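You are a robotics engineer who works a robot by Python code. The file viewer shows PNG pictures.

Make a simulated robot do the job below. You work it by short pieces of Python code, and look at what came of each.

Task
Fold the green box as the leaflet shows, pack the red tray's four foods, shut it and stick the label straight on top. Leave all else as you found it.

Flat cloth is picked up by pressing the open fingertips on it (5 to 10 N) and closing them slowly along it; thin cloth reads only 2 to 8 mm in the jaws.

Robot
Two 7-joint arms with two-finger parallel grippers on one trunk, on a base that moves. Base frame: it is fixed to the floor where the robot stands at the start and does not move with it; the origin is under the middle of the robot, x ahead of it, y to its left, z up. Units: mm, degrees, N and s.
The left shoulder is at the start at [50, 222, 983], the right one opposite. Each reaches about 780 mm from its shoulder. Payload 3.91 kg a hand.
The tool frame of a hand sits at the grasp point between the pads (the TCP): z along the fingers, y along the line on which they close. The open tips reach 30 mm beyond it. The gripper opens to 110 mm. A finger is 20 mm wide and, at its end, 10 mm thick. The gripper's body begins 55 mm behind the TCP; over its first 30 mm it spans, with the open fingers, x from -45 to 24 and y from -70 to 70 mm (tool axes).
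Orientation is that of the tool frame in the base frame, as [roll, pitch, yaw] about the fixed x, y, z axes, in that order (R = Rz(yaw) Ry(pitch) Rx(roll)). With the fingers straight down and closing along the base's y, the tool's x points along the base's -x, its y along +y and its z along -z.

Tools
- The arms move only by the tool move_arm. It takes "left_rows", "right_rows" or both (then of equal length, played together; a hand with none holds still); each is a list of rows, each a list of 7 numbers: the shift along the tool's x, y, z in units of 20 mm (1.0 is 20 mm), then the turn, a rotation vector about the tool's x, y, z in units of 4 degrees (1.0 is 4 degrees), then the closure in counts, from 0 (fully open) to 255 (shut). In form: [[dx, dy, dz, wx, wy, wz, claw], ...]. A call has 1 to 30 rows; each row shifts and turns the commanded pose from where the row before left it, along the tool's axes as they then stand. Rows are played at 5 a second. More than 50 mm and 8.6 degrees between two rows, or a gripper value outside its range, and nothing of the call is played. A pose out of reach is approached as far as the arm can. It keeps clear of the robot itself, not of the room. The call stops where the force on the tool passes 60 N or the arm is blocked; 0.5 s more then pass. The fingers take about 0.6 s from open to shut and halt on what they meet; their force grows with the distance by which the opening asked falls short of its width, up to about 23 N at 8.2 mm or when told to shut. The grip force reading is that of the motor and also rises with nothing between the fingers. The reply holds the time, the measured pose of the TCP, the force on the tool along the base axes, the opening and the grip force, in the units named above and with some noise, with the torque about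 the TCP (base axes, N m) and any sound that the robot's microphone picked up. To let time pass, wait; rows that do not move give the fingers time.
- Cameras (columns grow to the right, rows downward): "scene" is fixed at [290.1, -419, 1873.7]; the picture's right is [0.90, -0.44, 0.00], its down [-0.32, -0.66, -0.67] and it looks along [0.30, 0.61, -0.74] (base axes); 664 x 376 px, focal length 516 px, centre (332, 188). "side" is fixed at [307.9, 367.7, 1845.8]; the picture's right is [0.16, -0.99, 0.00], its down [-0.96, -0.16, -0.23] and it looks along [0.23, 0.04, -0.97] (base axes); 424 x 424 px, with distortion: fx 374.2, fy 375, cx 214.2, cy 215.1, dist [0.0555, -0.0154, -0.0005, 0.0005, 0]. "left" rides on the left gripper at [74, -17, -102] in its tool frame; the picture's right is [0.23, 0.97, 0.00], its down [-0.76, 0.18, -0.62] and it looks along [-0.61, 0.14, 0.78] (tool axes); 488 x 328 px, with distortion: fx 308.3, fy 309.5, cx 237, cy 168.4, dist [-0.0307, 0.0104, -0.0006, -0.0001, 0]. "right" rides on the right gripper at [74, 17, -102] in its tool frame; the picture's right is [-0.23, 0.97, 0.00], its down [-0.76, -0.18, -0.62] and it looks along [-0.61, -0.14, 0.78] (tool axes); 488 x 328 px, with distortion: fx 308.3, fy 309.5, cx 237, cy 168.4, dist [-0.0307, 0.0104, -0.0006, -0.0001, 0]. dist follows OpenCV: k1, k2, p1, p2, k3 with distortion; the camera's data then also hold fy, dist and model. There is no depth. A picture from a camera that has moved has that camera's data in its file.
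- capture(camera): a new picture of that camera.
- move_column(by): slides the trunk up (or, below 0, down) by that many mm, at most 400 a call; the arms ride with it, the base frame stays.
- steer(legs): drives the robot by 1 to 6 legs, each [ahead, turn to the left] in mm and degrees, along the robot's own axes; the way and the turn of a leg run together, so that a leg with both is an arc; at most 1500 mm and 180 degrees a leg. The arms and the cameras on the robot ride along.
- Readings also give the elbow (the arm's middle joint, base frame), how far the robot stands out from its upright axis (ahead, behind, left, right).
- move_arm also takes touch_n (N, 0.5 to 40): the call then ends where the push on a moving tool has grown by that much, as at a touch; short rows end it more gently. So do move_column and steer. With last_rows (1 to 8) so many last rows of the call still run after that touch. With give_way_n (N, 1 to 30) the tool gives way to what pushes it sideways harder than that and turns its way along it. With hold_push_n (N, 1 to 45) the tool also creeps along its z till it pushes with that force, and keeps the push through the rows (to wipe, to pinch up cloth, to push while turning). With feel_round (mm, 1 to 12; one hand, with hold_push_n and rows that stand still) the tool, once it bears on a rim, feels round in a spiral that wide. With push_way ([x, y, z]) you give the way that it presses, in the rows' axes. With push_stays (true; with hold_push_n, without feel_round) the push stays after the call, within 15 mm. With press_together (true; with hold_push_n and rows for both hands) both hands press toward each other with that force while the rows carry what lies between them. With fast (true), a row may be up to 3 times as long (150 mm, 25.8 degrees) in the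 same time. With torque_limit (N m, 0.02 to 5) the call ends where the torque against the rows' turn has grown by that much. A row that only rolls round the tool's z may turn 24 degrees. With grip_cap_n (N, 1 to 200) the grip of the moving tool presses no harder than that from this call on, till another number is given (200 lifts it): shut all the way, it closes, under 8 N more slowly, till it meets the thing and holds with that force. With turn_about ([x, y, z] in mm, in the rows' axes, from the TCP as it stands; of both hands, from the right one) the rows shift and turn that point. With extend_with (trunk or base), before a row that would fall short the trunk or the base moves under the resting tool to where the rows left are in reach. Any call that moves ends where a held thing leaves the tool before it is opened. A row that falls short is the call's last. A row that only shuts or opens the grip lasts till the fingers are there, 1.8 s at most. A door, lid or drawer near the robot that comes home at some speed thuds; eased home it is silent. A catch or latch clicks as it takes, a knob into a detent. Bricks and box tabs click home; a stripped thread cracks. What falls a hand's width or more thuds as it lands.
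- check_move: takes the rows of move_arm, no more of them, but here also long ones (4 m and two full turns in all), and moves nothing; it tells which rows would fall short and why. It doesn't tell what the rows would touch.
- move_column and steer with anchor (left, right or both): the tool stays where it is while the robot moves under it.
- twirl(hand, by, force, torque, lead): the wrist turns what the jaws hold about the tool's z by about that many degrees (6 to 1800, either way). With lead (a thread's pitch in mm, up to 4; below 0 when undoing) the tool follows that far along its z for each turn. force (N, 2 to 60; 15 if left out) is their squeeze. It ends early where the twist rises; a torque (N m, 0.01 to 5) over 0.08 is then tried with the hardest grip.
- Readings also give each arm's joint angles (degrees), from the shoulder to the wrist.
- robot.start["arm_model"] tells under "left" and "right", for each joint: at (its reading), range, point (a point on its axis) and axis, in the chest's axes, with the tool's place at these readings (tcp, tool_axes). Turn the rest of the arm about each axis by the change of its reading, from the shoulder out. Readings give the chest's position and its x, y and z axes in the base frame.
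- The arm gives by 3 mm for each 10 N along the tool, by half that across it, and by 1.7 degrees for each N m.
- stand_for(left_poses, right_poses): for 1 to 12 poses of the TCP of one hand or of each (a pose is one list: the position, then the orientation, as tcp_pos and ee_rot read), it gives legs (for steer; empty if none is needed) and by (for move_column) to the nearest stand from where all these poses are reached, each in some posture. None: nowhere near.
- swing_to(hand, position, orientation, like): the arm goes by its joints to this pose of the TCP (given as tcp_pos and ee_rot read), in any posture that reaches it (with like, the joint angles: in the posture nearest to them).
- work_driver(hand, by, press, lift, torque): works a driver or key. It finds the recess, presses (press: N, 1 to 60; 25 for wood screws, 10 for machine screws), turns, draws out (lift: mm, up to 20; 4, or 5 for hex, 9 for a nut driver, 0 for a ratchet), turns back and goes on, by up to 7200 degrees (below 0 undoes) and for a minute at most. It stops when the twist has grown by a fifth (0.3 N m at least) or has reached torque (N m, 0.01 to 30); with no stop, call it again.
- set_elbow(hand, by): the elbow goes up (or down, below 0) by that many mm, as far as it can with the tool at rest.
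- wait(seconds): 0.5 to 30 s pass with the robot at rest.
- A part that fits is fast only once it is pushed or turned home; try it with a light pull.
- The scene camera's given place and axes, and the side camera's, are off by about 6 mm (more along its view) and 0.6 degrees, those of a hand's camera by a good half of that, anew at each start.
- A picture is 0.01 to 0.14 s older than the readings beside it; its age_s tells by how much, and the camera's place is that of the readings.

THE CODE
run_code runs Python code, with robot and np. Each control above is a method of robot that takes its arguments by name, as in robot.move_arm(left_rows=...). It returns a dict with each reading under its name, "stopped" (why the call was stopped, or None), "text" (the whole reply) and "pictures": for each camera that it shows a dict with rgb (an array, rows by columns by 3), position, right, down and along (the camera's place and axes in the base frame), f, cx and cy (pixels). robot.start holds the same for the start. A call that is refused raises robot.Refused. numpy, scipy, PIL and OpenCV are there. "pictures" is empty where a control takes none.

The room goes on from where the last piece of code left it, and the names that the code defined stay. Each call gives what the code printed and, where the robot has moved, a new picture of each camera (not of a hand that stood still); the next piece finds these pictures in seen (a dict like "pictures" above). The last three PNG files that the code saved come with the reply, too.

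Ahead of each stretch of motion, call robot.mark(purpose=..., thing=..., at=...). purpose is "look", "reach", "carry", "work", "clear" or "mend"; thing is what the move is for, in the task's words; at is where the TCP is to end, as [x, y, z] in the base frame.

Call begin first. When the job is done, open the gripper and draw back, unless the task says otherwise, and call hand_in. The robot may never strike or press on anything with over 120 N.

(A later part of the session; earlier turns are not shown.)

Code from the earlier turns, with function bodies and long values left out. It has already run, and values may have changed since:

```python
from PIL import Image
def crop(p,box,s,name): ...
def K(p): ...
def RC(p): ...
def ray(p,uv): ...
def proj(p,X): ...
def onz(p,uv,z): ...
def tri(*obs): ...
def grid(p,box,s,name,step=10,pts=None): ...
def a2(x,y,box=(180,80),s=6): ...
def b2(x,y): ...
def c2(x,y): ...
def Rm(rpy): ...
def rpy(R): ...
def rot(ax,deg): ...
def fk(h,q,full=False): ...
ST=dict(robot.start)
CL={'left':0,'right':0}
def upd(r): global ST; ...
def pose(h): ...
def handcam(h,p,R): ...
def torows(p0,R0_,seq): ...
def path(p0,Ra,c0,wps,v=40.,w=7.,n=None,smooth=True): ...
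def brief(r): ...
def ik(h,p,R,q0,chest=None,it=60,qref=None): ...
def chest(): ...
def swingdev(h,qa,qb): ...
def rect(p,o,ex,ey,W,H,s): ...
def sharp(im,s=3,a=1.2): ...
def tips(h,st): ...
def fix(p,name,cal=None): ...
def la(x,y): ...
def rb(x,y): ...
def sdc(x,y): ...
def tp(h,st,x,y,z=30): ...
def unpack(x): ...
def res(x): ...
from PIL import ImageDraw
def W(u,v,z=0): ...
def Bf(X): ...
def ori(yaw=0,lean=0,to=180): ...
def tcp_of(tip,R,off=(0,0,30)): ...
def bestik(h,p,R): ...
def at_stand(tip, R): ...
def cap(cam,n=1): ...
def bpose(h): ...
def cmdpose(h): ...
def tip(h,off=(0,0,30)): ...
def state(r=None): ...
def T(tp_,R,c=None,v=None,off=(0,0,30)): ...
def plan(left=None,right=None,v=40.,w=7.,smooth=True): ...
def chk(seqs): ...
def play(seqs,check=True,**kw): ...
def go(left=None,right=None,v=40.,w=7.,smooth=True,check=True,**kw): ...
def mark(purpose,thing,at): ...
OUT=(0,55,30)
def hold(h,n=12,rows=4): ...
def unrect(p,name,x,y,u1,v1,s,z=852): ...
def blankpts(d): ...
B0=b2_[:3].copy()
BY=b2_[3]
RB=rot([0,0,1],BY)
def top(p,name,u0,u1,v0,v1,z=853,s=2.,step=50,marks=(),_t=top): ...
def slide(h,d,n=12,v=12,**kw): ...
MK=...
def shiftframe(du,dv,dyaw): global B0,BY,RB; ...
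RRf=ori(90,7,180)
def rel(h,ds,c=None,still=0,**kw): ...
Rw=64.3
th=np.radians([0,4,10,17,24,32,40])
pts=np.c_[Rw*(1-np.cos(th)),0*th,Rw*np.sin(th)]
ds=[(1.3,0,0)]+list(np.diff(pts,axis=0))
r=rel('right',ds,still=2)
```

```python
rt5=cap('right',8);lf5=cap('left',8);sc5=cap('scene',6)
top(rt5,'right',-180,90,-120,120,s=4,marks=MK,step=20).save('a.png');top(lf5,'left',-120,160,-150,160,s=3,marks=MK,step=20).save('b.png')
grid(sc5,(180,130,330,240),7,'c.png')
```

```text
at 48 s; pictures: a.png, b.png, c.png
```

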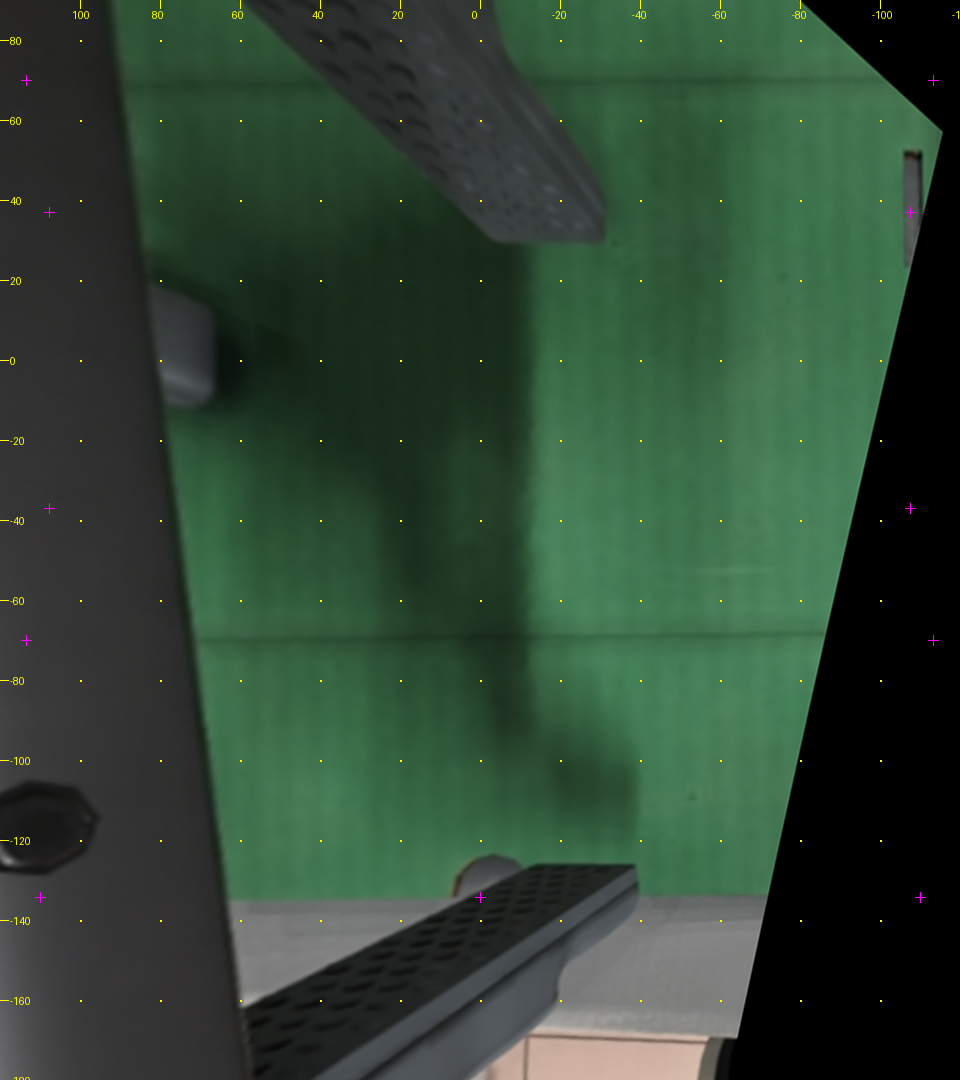

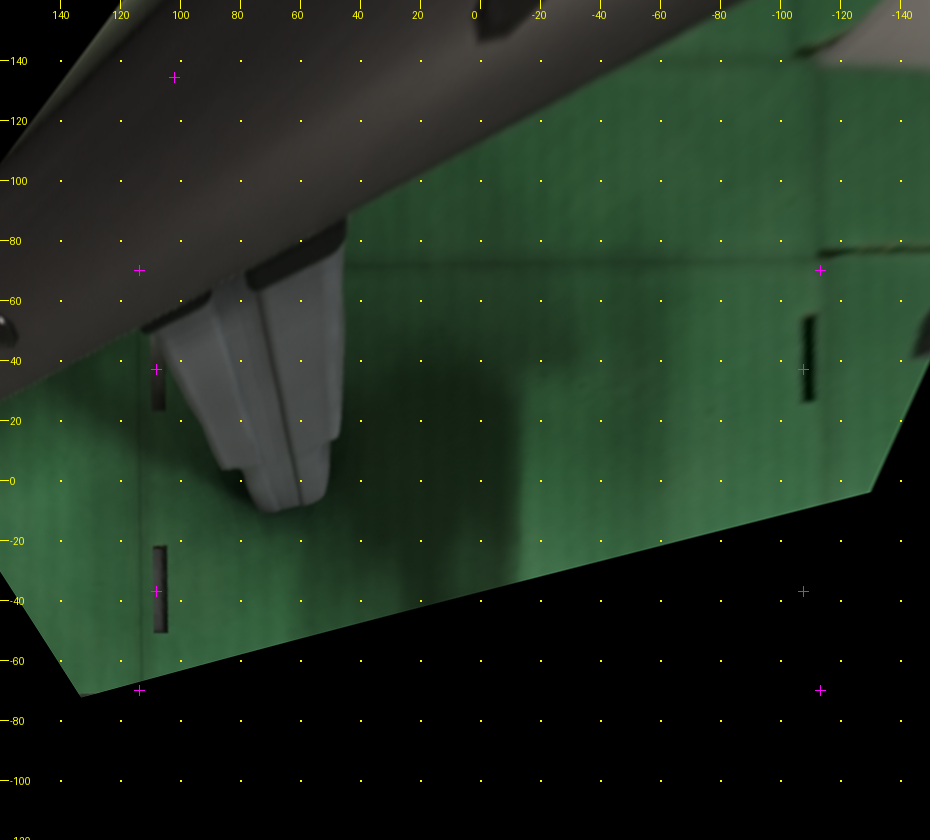

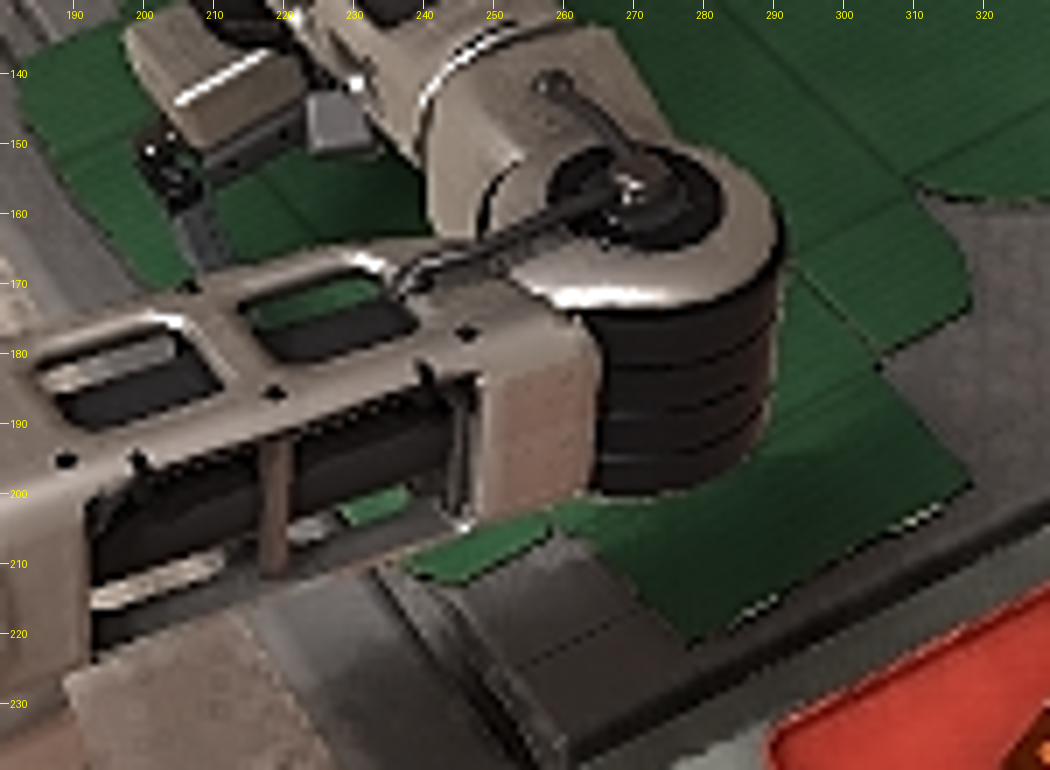

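```python
shiftframe(0.8,-0.4,0.7)
mark('mend','green box front wall',tcp_of((-134,-30,-2.5),RRf,OUT))
r=hold('left',25,3)
r=go(right=[T((-134,-36,18),RRf,off=OUT),T((-137,-30,5),RRf,off=OUT),T((-136,-30,-3.2),RRf,off=OUT,v=4)],v=14);state(r);print(tip('right',OUT))
def push(h,way,n,ds=(),still=0,stays=False,**kw):
    p,R=bpose(h)
    rows=[[*map(float,R.T@np.array(d,float)/20),0,0,0,CL[h]] for d in ds]+[[0,0,0,0,0,0,CL[h]]]*still
    if stays: kw['push_stays']=True
    return upd(robot.move_arm(**{h+'_rows':rows},hold_push_n=n,push_way=(R.T@np.array(way,float)).tolist(),**kw))
r=push('right',(1,0,0),6,still=5);state(r);print(tip('right',OUT))
```

```text
t=51.1 right joints allow a turn about the tool's z of: [200.0, -180.0]
 left tip=[-4.2 65.8  4.6] z=[-0.01, -0.51, -0.86] y=[0.04, 0.86, -0.51] F=[-2.2  2.1 25. ] w=0.0 g=16.2 q=[60, 38, -70, 80, 94, -72, 24]
 right tip=[-79.8 -30.8   3.5] z=[0.13, 0.0, -0.99] y=[-0.99, -0.0, -0.13] F=[ 0.2  0.6 -0.3] w=110.1 g=0.1 q=[74, 10, -94, 95, 66, -85, 3]
[-134.4  -30.8   -3.4]
t=52.3 right joints allow a turn about the tool's z of: [200.0, -180.0]
 left tip=[-3.9 65.7  4.7] z=[-0.01, -0.51, -0.86] y=[0.04, 0.86, -0.51] F=[-1.1  1.7 24.1] w=0.0 g=16.9 q=[60, 38, -70, 80, 94, -72, 24]
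 right tip=[-78.5 -31.1   2.5] z=[0.12, 0.0, -0.99] y=[-0.99, -0.0, -0.12] F=[-6.5 -0.4  0.7] w=110.1 g=0.5 q=[74, 10, -93, 94, 67, -85, 2]
[-133.1  -31.2   -3.9]
at 52 s; pictures: scene, right, side
```

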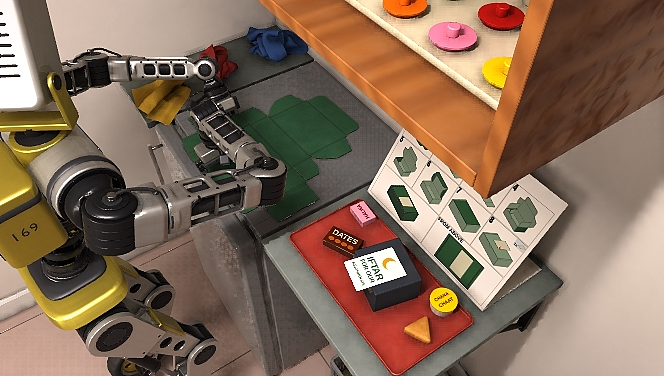

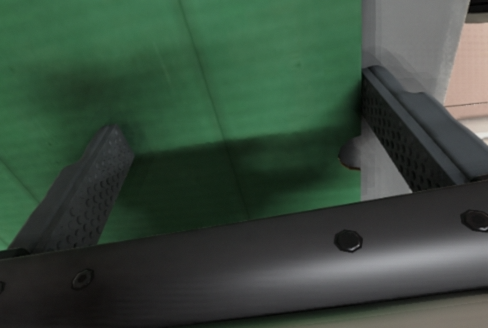

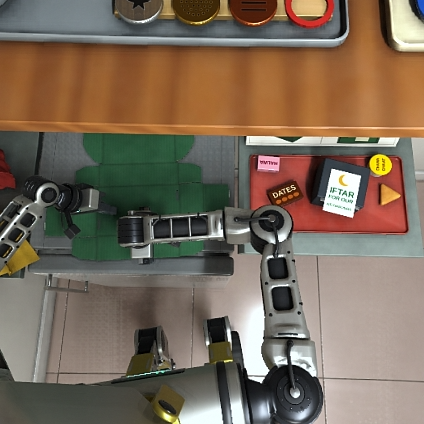

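```python
def arc(R_,degs,axis=0,sg=1):
    th=np.radians(degs);p=np.zeros((len(th),3));p[:,axis]=sg*R_*(1-np.cos(th));p[:,2]=R_*np.sin(th);return list(np.diff(p,axis=0))
mark('work','green box front wall',bpose('right')[0]+[4,0,22])
r=push('right',(1,0,0),6,arc(Rw,[0,2,5,8,12,16,20]),still=2);state(r);print(tip('right',OUT),RB.T@r['right_moment']*10)
```

```text
t=54.1 right joints allow a turn about the tool's z of: [190.0, -170.0]
 left tip=[-1.8 65.7  4. ] z=[-0.01, -0.51, -0.86] y=[0.04, 0.86, -0.51] F=[-0.3  0.8 24.7] w=0.0 g=16.3 q=[60, 38, -70, 80, 94, -71, 24]
 right tip=[-74.5 -30.5  22. ] z=[0.12, -0.0, -0.99] y=[-0.99, -0.0, -0.12] F=[-4.2 -2.  -3.4] w=110.1 g=0.0 q=[76, 10, -92, 95, 69, -87, 2]
[-129.1  -30.7   15.3] [-0.6  0.1  0.2]
at 54 s; pictures: scene, right, side
```

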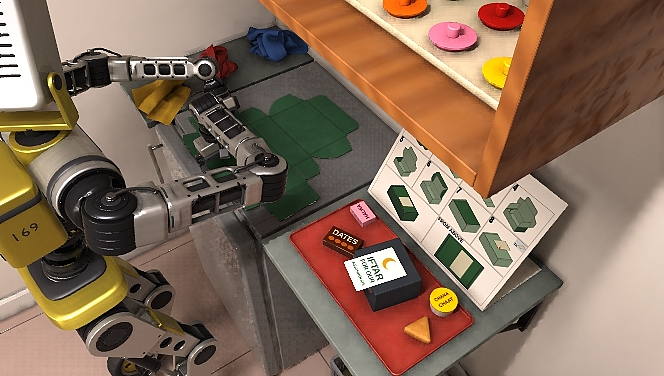

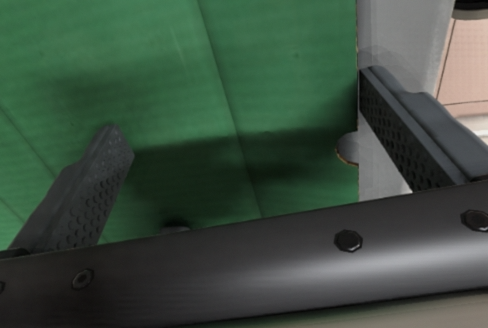

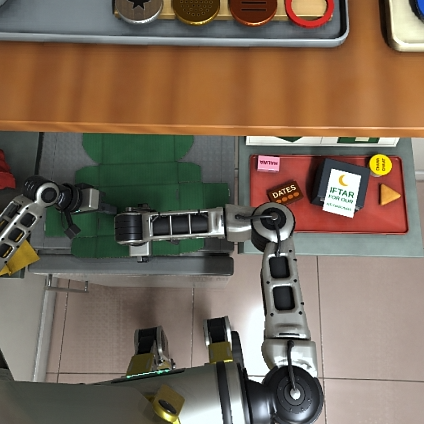

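```python
mark('work','green box front wall',bpose('right')[0]+[25,0,30])
r=push('right',(1,0,0),7,arc(Rw,[19,23,28,34,41,48,55]),still=2);state(r);print(tip('right',OUT),RB.T@r['right_moment']*10)
```

```text
t=56.2 right joints allow a turn about the tool's z of: [190.0, -170.0]
 left tip=[-1.5 65.6  4.1] z=[-0.01, -0.51, -0.86] y=[0.04, 0.86, -0.51] F=[ 0.2  0.3 24.7] w=0.0 g=16.4 q=[60, 38, -70, 80, 94, -72, 24]
 right tip=[-37.1 -31.7  57.1] z=[0.13, 0.0, -0.99] y=[-0.99, 0.0, -0.13] F=[-0.4 -0.4  0.2] w=110.1 g=0.1 q=[79, 10, -88, 89, 72, -89, -5]
[-91.7 -31.7  50.2] [-0.2 -0.1  0. ]
at 56 s; pictures: scene, right, side
```

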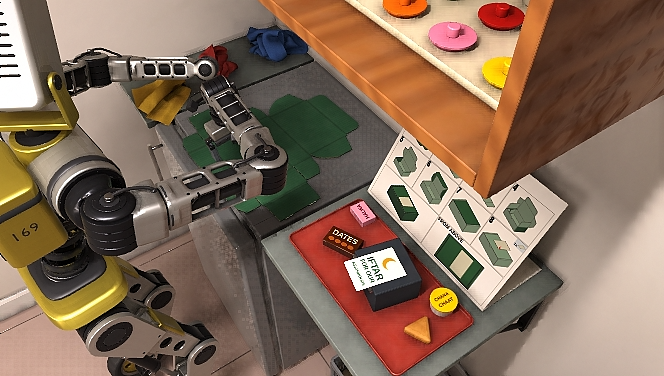

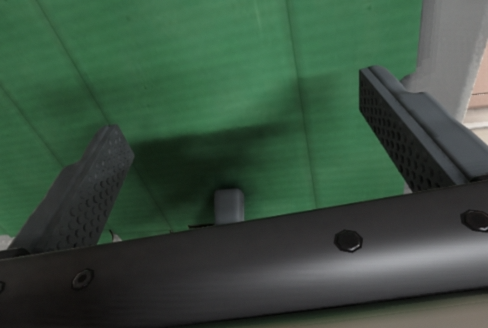

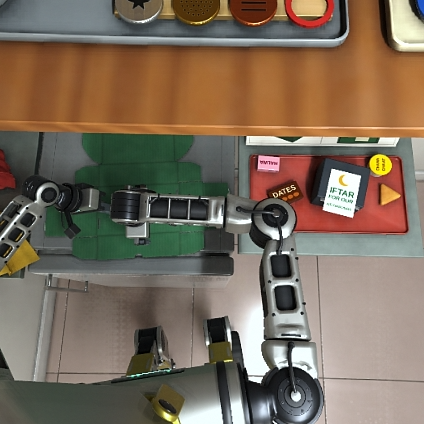

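```python
rt5=cap('right',8);lf5=cap('left',8);sc5=cap('scene',6);sd5=cap('side',6)
top(rt5,'right',-180,90,-120,120,s=4,marks=MK,step=20).save('a.png');top(sd5,'side',-180,100,-260,260,s=2.5,marks=MK,step=20).save('b.png')
top(sc5,'scene',-180,100,-260,260,s=2.5,marks=MK,step=20).save('c.png')
```

```text
at 56 s; pictures: a.png, b.png, c.png
```

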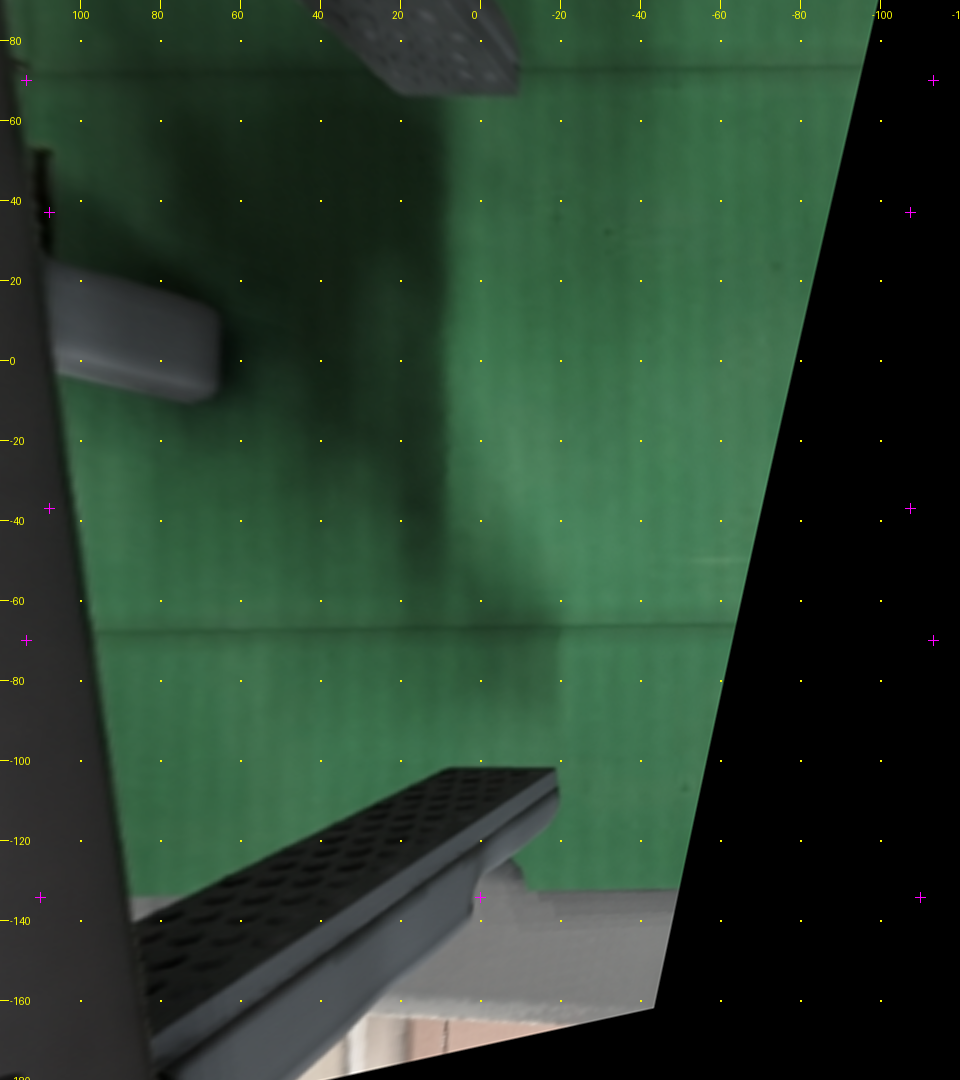

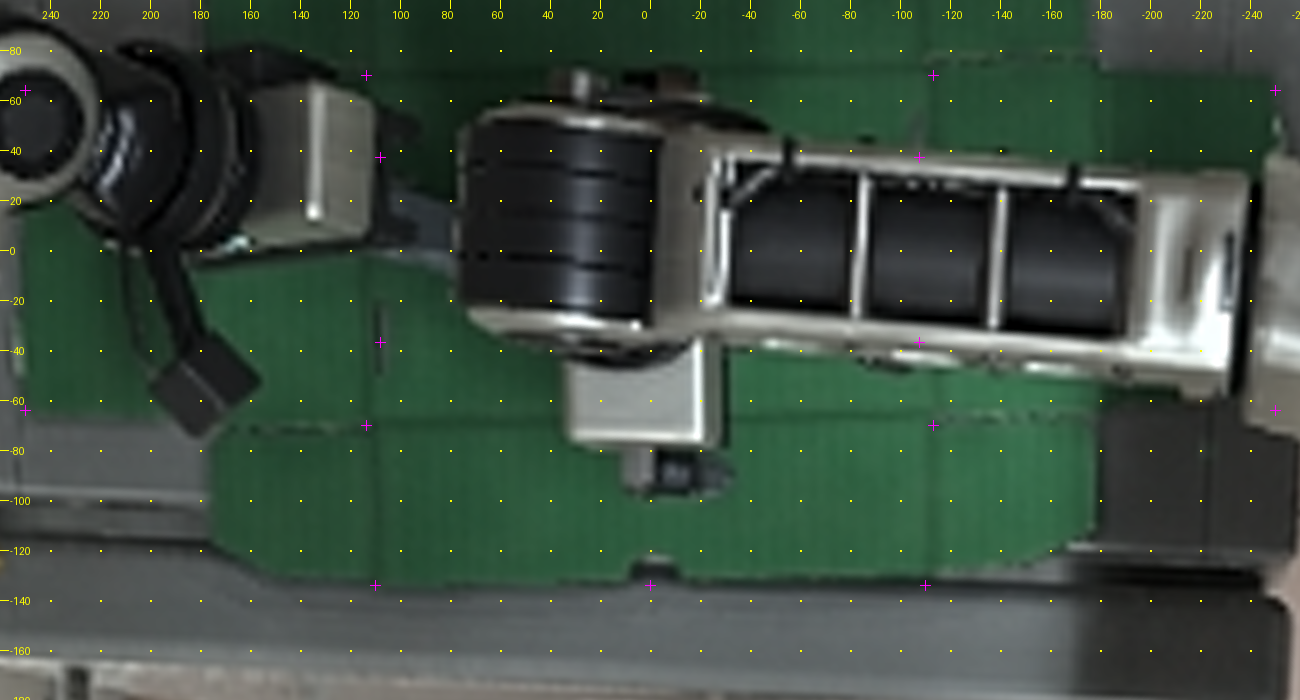

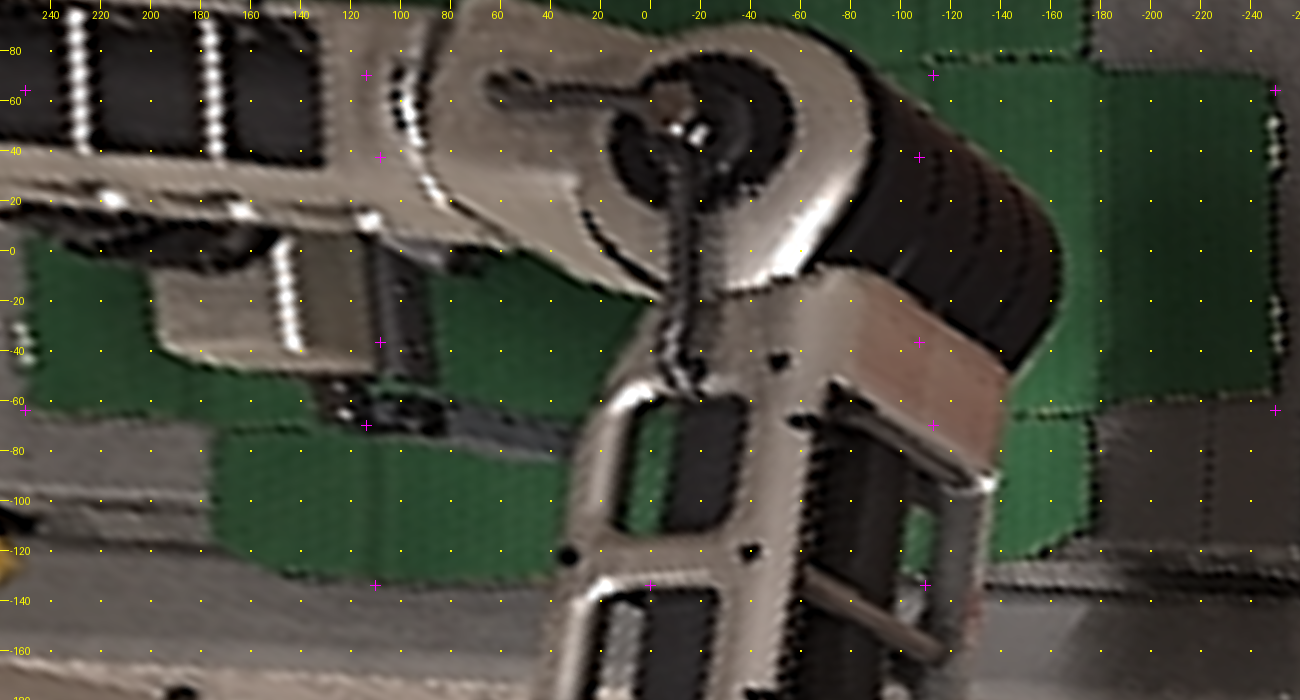

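```python
shiftframe(2.6,-0.3,0.8)
PAD=(0,56.4,30)
def chkw(h,wps,**kw):
    s=plan(**{h:wps},**kw);return len(s[h]),chk(s)
for L in (45,55,65):
    print(L,chkw('right',[T((-136,-30,-2),ori(90,15,180),off=PAD),T((-130,-30,14),ori(90,L,180),off=PAD),T((-118,-30,14),ori(90,L,180),off=PAD)]))
c,C=chest();print(Bf(c),ST['robot x, y, heading'][2]-BY)
```

```text
45 (7, 'every row is in reach')
55 (8, 'every row is in reach')
65 (10, 'every row is in reach')
[-481.   -93.7  334.3] 5.402826424440985
at 56 s; pictures: scene, side
```

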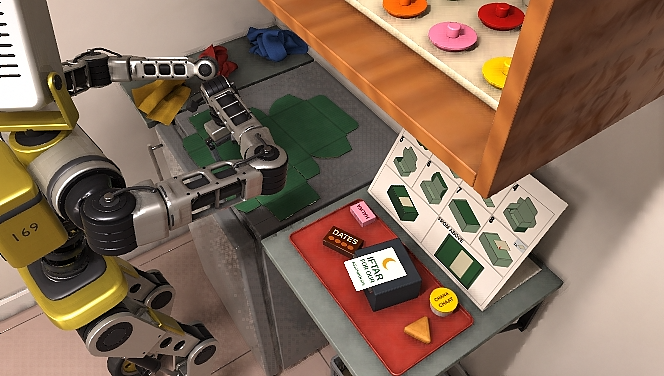

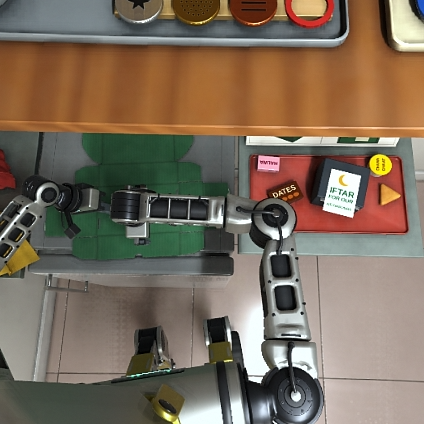

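```python
def pushpath(h,way,n,pts,off,still=0,pre=0,**kw):
    """pts: list of (shift of the contact point from now, R), one row each"""
    p,R=bpose(h);c0=p+R@np.array(off,float)
    seq=[(c0+np.array(d,float)-R1@np.array(off,float),R1,CL[h]) for d,R1 in pts]
    z=[0,0,0,0,0,0,CL[h]]
    rows=[z]*pre+torows(p,R,seq)+[z]*still
    if n: kw.update(hold_push_n=n,push_way=(R.T@np.array(way,float)).tolist())
    return upd(robot.move_arm(**{h+'_rows':rows},**kw))
R15=ori(90,14,180)
mark('mend','green box front wall',tcp_of((-134,-30,-2),R15,PAD))
r=go(right=[T((-135,-30,20),R15,off=PAD),T((-139,-30,6),R15,off=PAD,v=8),T((-138,-30,-2.3),R15,off=PAD,v=4)],v=18);state(r);print(tip('right',PAD))
r=push('right',(1,0,0),6,still=5);state(r);print(tip('right',PAD))
```

```text
t=57.9 right joints allow a turn about the tool's z of: [200.0, -190.0]
 left tip=[-3.2 66.   4. ] z=[-0.01, -0.51, -0.86] y=[0.06, 0.86, -0.51] F=[ 0.5  0.4 24.7] w=0.0 g=16.2 q=[60, 38, -70, 80, 94, -72, 24]
 right tip=[-83.5 -29.5  11. ] z=[0.24, 0.0, -0.97] y=[-0.97, 0.0, -0.24] F=[-0.7  1.1  0.4] w=110.1 g=0.1 q=[74, 10, -95, 100, 60, -87, 8]
[-138.2  -29.5   -2.6]
t=59.1 right joints allow a turn about the tool's z of: [210.0, -180.0]
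 left tip=[-3.2 66.   4. ] z=[-0.01, -0.51, -0.86] y=[0.06, 0.86, -0.51] F=[ 0.6  0.2 24.1] w=0.0 g=17.1 q=[60, 38, -70, 80, 94, -71, 24]
 right tip=[-78.7 -30.1  10.8] z=[0.23, 0.0, -0.97] y=[-0.97, -0.0, -0.23] F=[-4.1 -1.2 -0.3] w=110.1 g=0.2 q=[74, 10, -95, 99, 60, -87, 6]
[-133.5  -30.3   -2.3]
at 59 s; pictures: scene, right, side
```

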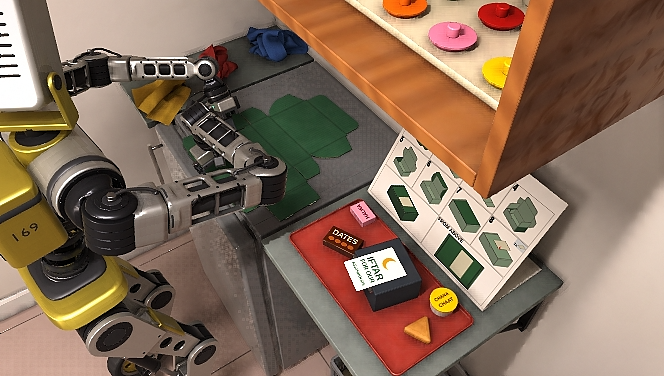

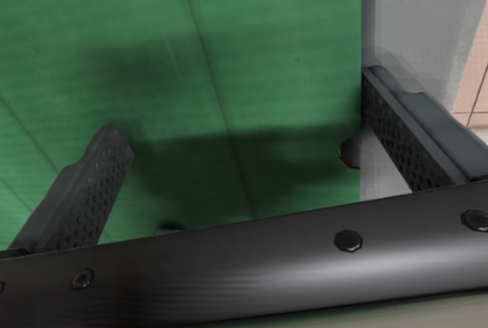

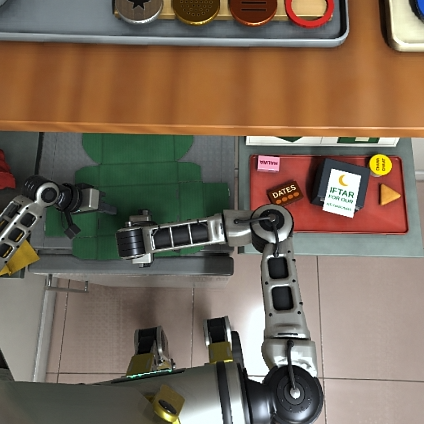

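```python
CP=(0,56.4,27)
hs=[2,4,6,7.5,9,10.5,12,13,14,15];Ls=[15,18,23,29,35,41,47,53,58,62]
pts=[((Rw-np.sqrt(Rw**2-h*h),0,h),ori(90,L,180)) for h,L in zip(hs,Ls)]
mark('work','green box front wall',tcp_of((-132,-30,15),ori(90,62,180),CP))
r=pushpath('right',(1,0,0),7,pts,CP,pre=1,still=1);state(r);print(tip('right',PAD))
```

```text
t=61.7 right joints allow a turn about the tool's z of: [140.0, -240.0]
 left tip=[-1.8 65.7  4.6] z=[-0.0, -0.51, -0.86] y=[0.06, 0.86, -0.51] F=[ 2.7  0.5 22.9] w=0.0 g=16.7 q=[60, 38, -70, 80, 94, -71, 24]
 right tip=[-90.3 -29.7  67.3] z=[0.88, 0.0, -0.47] y=[-0.47, -0.0, -0.88] F=[-4.3  0.3 -3.8] w=110.1 g=0.1 q=[78, -2, -116, 115, 19, -113, 36]
[-116.9  -29.8   17.6]
at 62 s; pictures: scene, right, side
```

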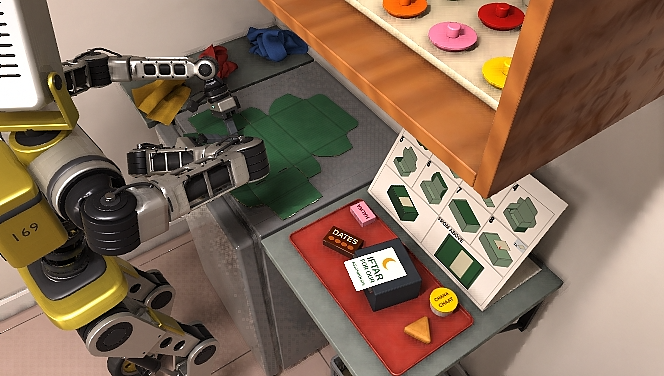

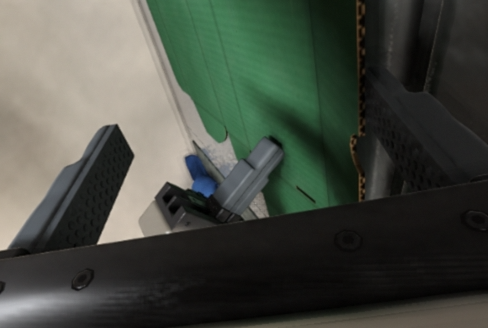

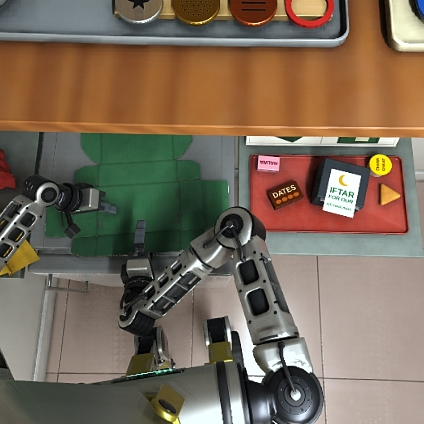

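```python
HZ=2.5   # hinge height (upper face)
def wallpt(th,r,v,u0=-70.,sg=1,t=2.5):
    a=np.radians(th);return np.array([u0-sg*(r*np.cos(a)+t*np.sin(a)),v,HZ+r*np.sin(a)-t*np.cos(a)])
def moment(r,h,off,hinge,axis):
    F=-(RB.T@np.array(r[h+'_wrist_force']));return np.cross(tip(h,off)-hinge,F)@axis/1000
def still(h,n=3): return upd(robot.move_arm(**{h+'_rows':[[0,0,0,0,0,0,CL[h]]]*n}))
def gos(h,wps,n=2,v=14,w=7,**kw):
    s=plan(**{h:wps},v=v,w=w);s[h]+= [s[h][-1]]*n;return play(s,**kw)
mark('work','green box front wall',tcp_of(wallpt(88,48,-30),ori(90,25,180),PAD))
r=gos('right',[T(wallpt(t,48,-30),ori(90,L,180),off=PAD) for t,L in[(32,58),(45,50),(60,42),(75,33),(88,25)]],v=10);state(r)
print(tip('right',PAD),moment(r,'right',PAD,np.array([-70,0,HZ]),np.array([0,1,0])))
```

```text
t=64.0 right joints allow a turn about the tool's z of: [220.0, -190.0]
 left tip=[-1.8 65.6  4.6] z=[-0.0, -0.51, -0.86] y=[0.06, 0.86, -0.51] F=[ 3.6 -0.4 23.5] w=0.0 g=16.6 q=[60, 38, -70, 80, 94, -71, 24]
 right tip=[-24.3 -30.   79.3] z=[0.42, 0.0, -0.91] y=[-0.91, 0.01, -0.42] F=[-3.3  1.9 -1.5] w=110.1 g=0.0 q=[80, 11, -91, 100, 55, -91, 5]
[-75.4 -29.7  55.5] 0.1820398691374703
at 64 s; pictures: scene, right, side
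```

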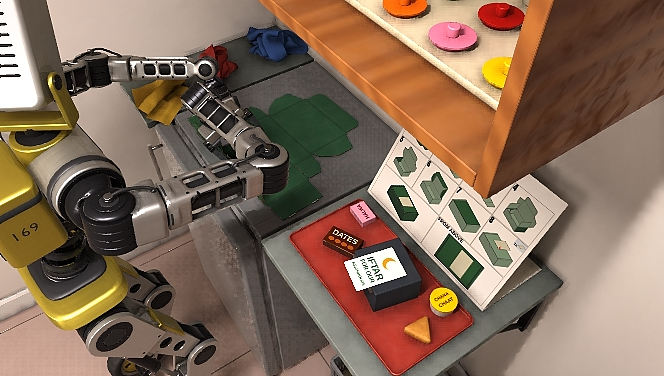

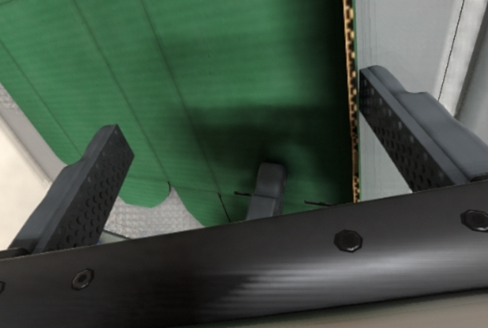

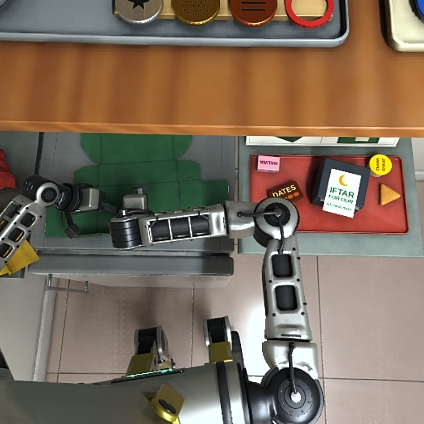

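```python
mark('work','green box front wall',tcp_of(wallpt(120,46,-30),ori(90,18,180),PAD))
r=gos('right',[T(wallpt(t,47,-30),ori(90,L,180),off=PAD) for t,L in[(105,21),(121,18)]],v=9,n=3);state(r)
print(tip('right',PAD),moment(r,'right',PAD,np.array([-70,0,HZ]),np.array([0,1,0])))
rtA=cap('right',3)
r=gos('right',[T((-84,-30,46),ori(90,18,180),off=PAD)],v=12,n=2);state(r);print(tip('right',PAD))
rtB=cap('right',3)
Image.fromarray(np.hstack([rtA['rgb'],rtB['rgb']])).resize((1464,492)).save('a.png')
```

```text
t=65.7 right joints allow a turn about the tool's z of: [230.0, -170.0]
 left tip=[-1.9 65.6  4.5] z=[-0.01, -0.51, -0.86] y=[0.06, 0.86, -0.51] F=[ 3.1  1.4 25.7] w=0.0 g=16.6 q=[60, 38, -70, 80, 94, -71, 24]
 right tip=[  5.4 -29.6  59.2] z=[0.31, -0.0, -0.95] y=[-0.95, -0.0, -0.31] F=[-4.  -0.3  2.3] w=110.1 g=0.0 q=[80, 10, -90, 88, 62, -86, -6]
[-48.1 -29.6  41.5] 0.2080386137791974
t=67.0 right joints allow a turn about the tool's z of: [200.0, -180.0]
 left tip=[-1.9 65.6  4.5] z=[-0.01, -0.51, -0.86] y=[0.06, 0.86, -0.51] F=[ 2.5  1.3 25.8] w=0.0 g=16.6 q=[60, 38, -70, 80, 94, -71, 24]
 right tip=[-28.8 -31.3  64.4] z=[0.32, -0.01, -0.95] y=[-0.95, 0.0, -0.32] F=[-0.6 -0.4 -0.5] w=110.1 g=0.0 q=[79, 11, -90, 96, 61, -90, 1]
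[-82.2 -31.2  46.2]
at 67 s; pictures: scene, right, side, a.png
```

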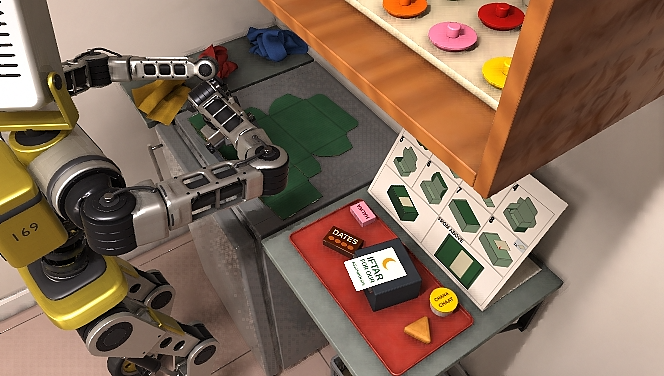

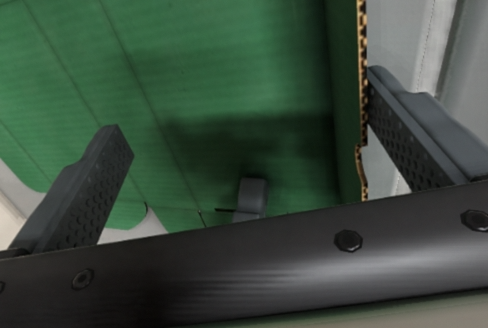

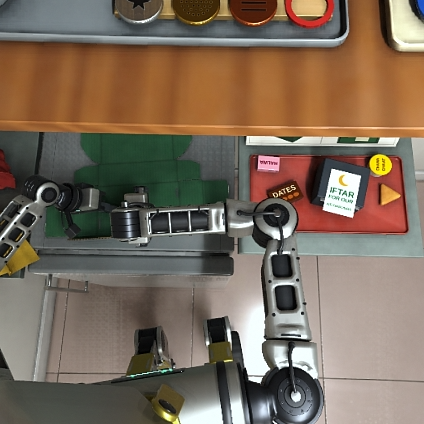

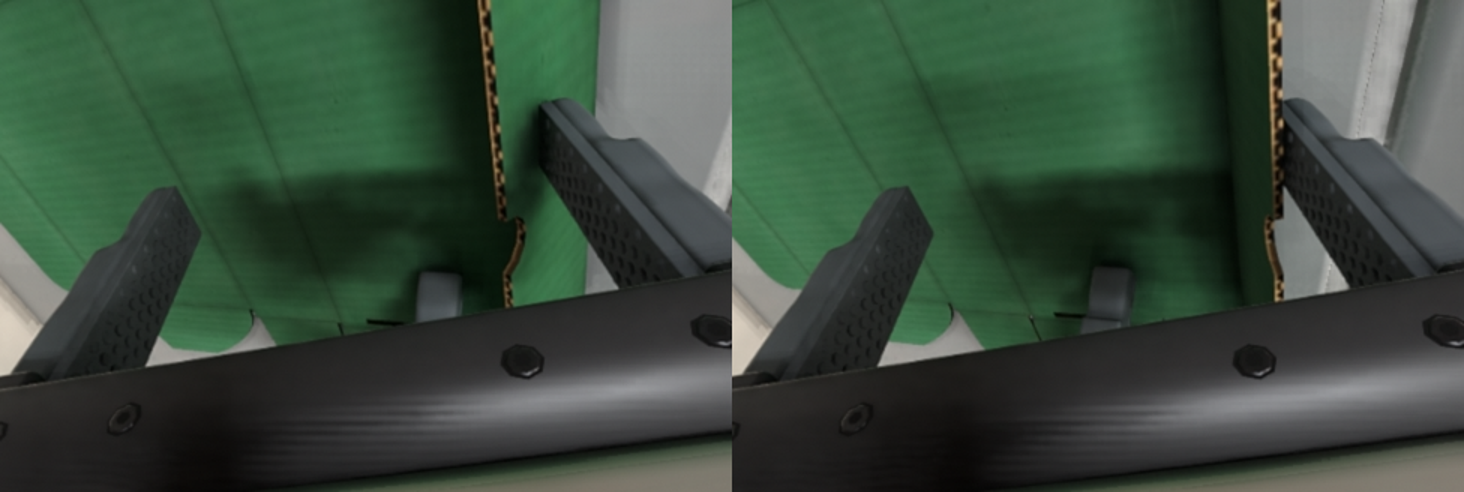

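```python
TH=2.4
def mir(P_): return [(u,-v) for u,v in P_]
earF=[(-71.5,111.4),(-71.5,176),(-116,176),(-130,150),(-133,111.4)]
earB=[(-u,v) for u,v in earF]
flap=[(136,103),(150,127),(172,146),(197,160),(243,160),(261,103)]
PAN={'base':(None,None,None,[(-70,-113.4),(-70,113.4),(70,113.4),(70,-113.4)]),
'front':('base',(-70,0),(0,1),[(-70,-111.4),(-70,111.4),(-134.3,111.4),(-134.3,10),(-124,0),(-134.3,-10),(-134.3,-111.4)]),
'back':('base',(70,0),(0,-1),[(70,-111.4),(70,111.4),(134.3,111.4),(134.3,-111.4)]),
'eFL':('front',(0,111.4),(1,0),earF),'eFR':('front',(0,-111.4),(-1,0),mir(earF)),
'eBL':('back',(0,111.4),(1,0),earB),'eBR':('back',(0,-111.4),(-1,0),mir(earB)),
'lid':('back',(134.3,0),(0,-1),[(134.3,-103),(134.3,103),(269,103),(269,-103)]),
'tuck':('lid',(269,0),(0,-1),[(269,-97),(269,97),(310,97),(322,92),(327,80),(327,-80),(322,-92),(310,-97)]),
'fL':('lid',(0,103),(1,0),flap),'fR':('lid',(0,-103),(-1,0),mir(flap))}
for nm,s_ in(('L',1),('R',-1)):
    PAN['s'+nm]=('base',(0,113.4*s_),(s_,0),[(-70,113.4*s_),(-70,180*s_),(70,180*s_),(70,113.4*s_)])
    PAN['p'+nm]=('s'+nm,(0,180*s_),(s_,0),[(-66,180*s_),(-66,186*s_),(66,186*s_),(66,180*s_)])
    PAN['i'+nm]=('p'+nm,(0,186*s_),(s_,0),[(-66,186*s_),(-64,250.2*s_),(64,250.2*s_),(66,186*s_)])
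ANG={k:0. for k in PAN}
def xf(k,A):
    if k=='base': return np.eye(3),np.zeros(3)
    par,o,ax,_=PAN[k];Rp,tp_=xf(par,A);o=np.array([*o,2.]);Rk=rot([*ax,0],A[k])
    return Rp@Rk,Rp@(o-Rk@o)+tp_
def ppt(k,u,v,z=2.,A=None):
    R,t=xf(k,{**ANG,**(A or{})});return R@np.array([u,v,z],float)+t
def poly(k,A=None,z=2.): return np.array([ppt(k,u,v,z,A) for u,v in PAN[k][3]])
def overlay(p,name,box=None,s=2,A=None,ks=None,extra=()):
    q=fix(p,name);H_,W_=p['rgb'].shape[:2];box=box or(0,0,W_,H_)
    im=Image.fromarray(p['rgb']).crop(box);im=im.resize((int(im.width*s),int(im.height*s)),Image.BICUBIC);d=ImageDraw.Draw(im)
    def line(P3,col):
        X=np.array([W(*x) for x in P3])
        for a,b_ in zip(X[:-1],X[1:]):
            L=np.linspace(a,b_,9);c=(L-q['position'])@RC(q).T
            L=L[(c[:,2]>20)&(np.hypot(c[:,0],c[:,1])<1.2*c[:,2])]
            if len(L)>1: d.line([tuple(x) for x in (proj(q,L)+.5-box[:2])*s],fill=col)
    for k in ks or PAN:
        P_=poly(k,A);line(np.vstack([P_,P_[:1]]),(255,80,255))
    for e in extra: line(e,(0,255,255))
    return im
def views(cams=('scene','side','left','right'),A=None,n=4,ks=None,extra=()):
    global V
    V={c:cap(c,n) for c in cams};ims=[]
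    for c in cams:
        if c=='scene': ims.append(overlay(V[c],c,(170,40,370,240),3.7,A,ks,extra))
        elif c=='side': ims.append(overlay(V[c],c,(30,110,240,280),3.55,A,ks,extra))
        else: ims.append(overlay(V[c],c,(0,0,488,250),1.52,A,ks,extra))
    sheet(ims)
def sheet(ims,name='a.png'):
    rows=[ims[i:i+2] for i in range(0,len(ims),2)]
    Wd=max(sum(i.width for i in r_) for r_ in rows);out=Image.new('RGB',(Wd,sum(max(i.height for i in r_) for r_ in rows)));y=0
    for r_ in rows:
        x=0
        for i in r_: out.paste(i,(x,y));x+=i.width
        y+=max(i.height for i in r_)
    out.save(name)
ANG['front']=78
views()
overlay(rtA,'right',(200,0,488,230),4,{'front':122}).save('b.png');overlay(rtB,'right',(200,0,488,230),4).save('c.png')
```

```text
at 67 s; pictures: a.png, b.png, c.png
```

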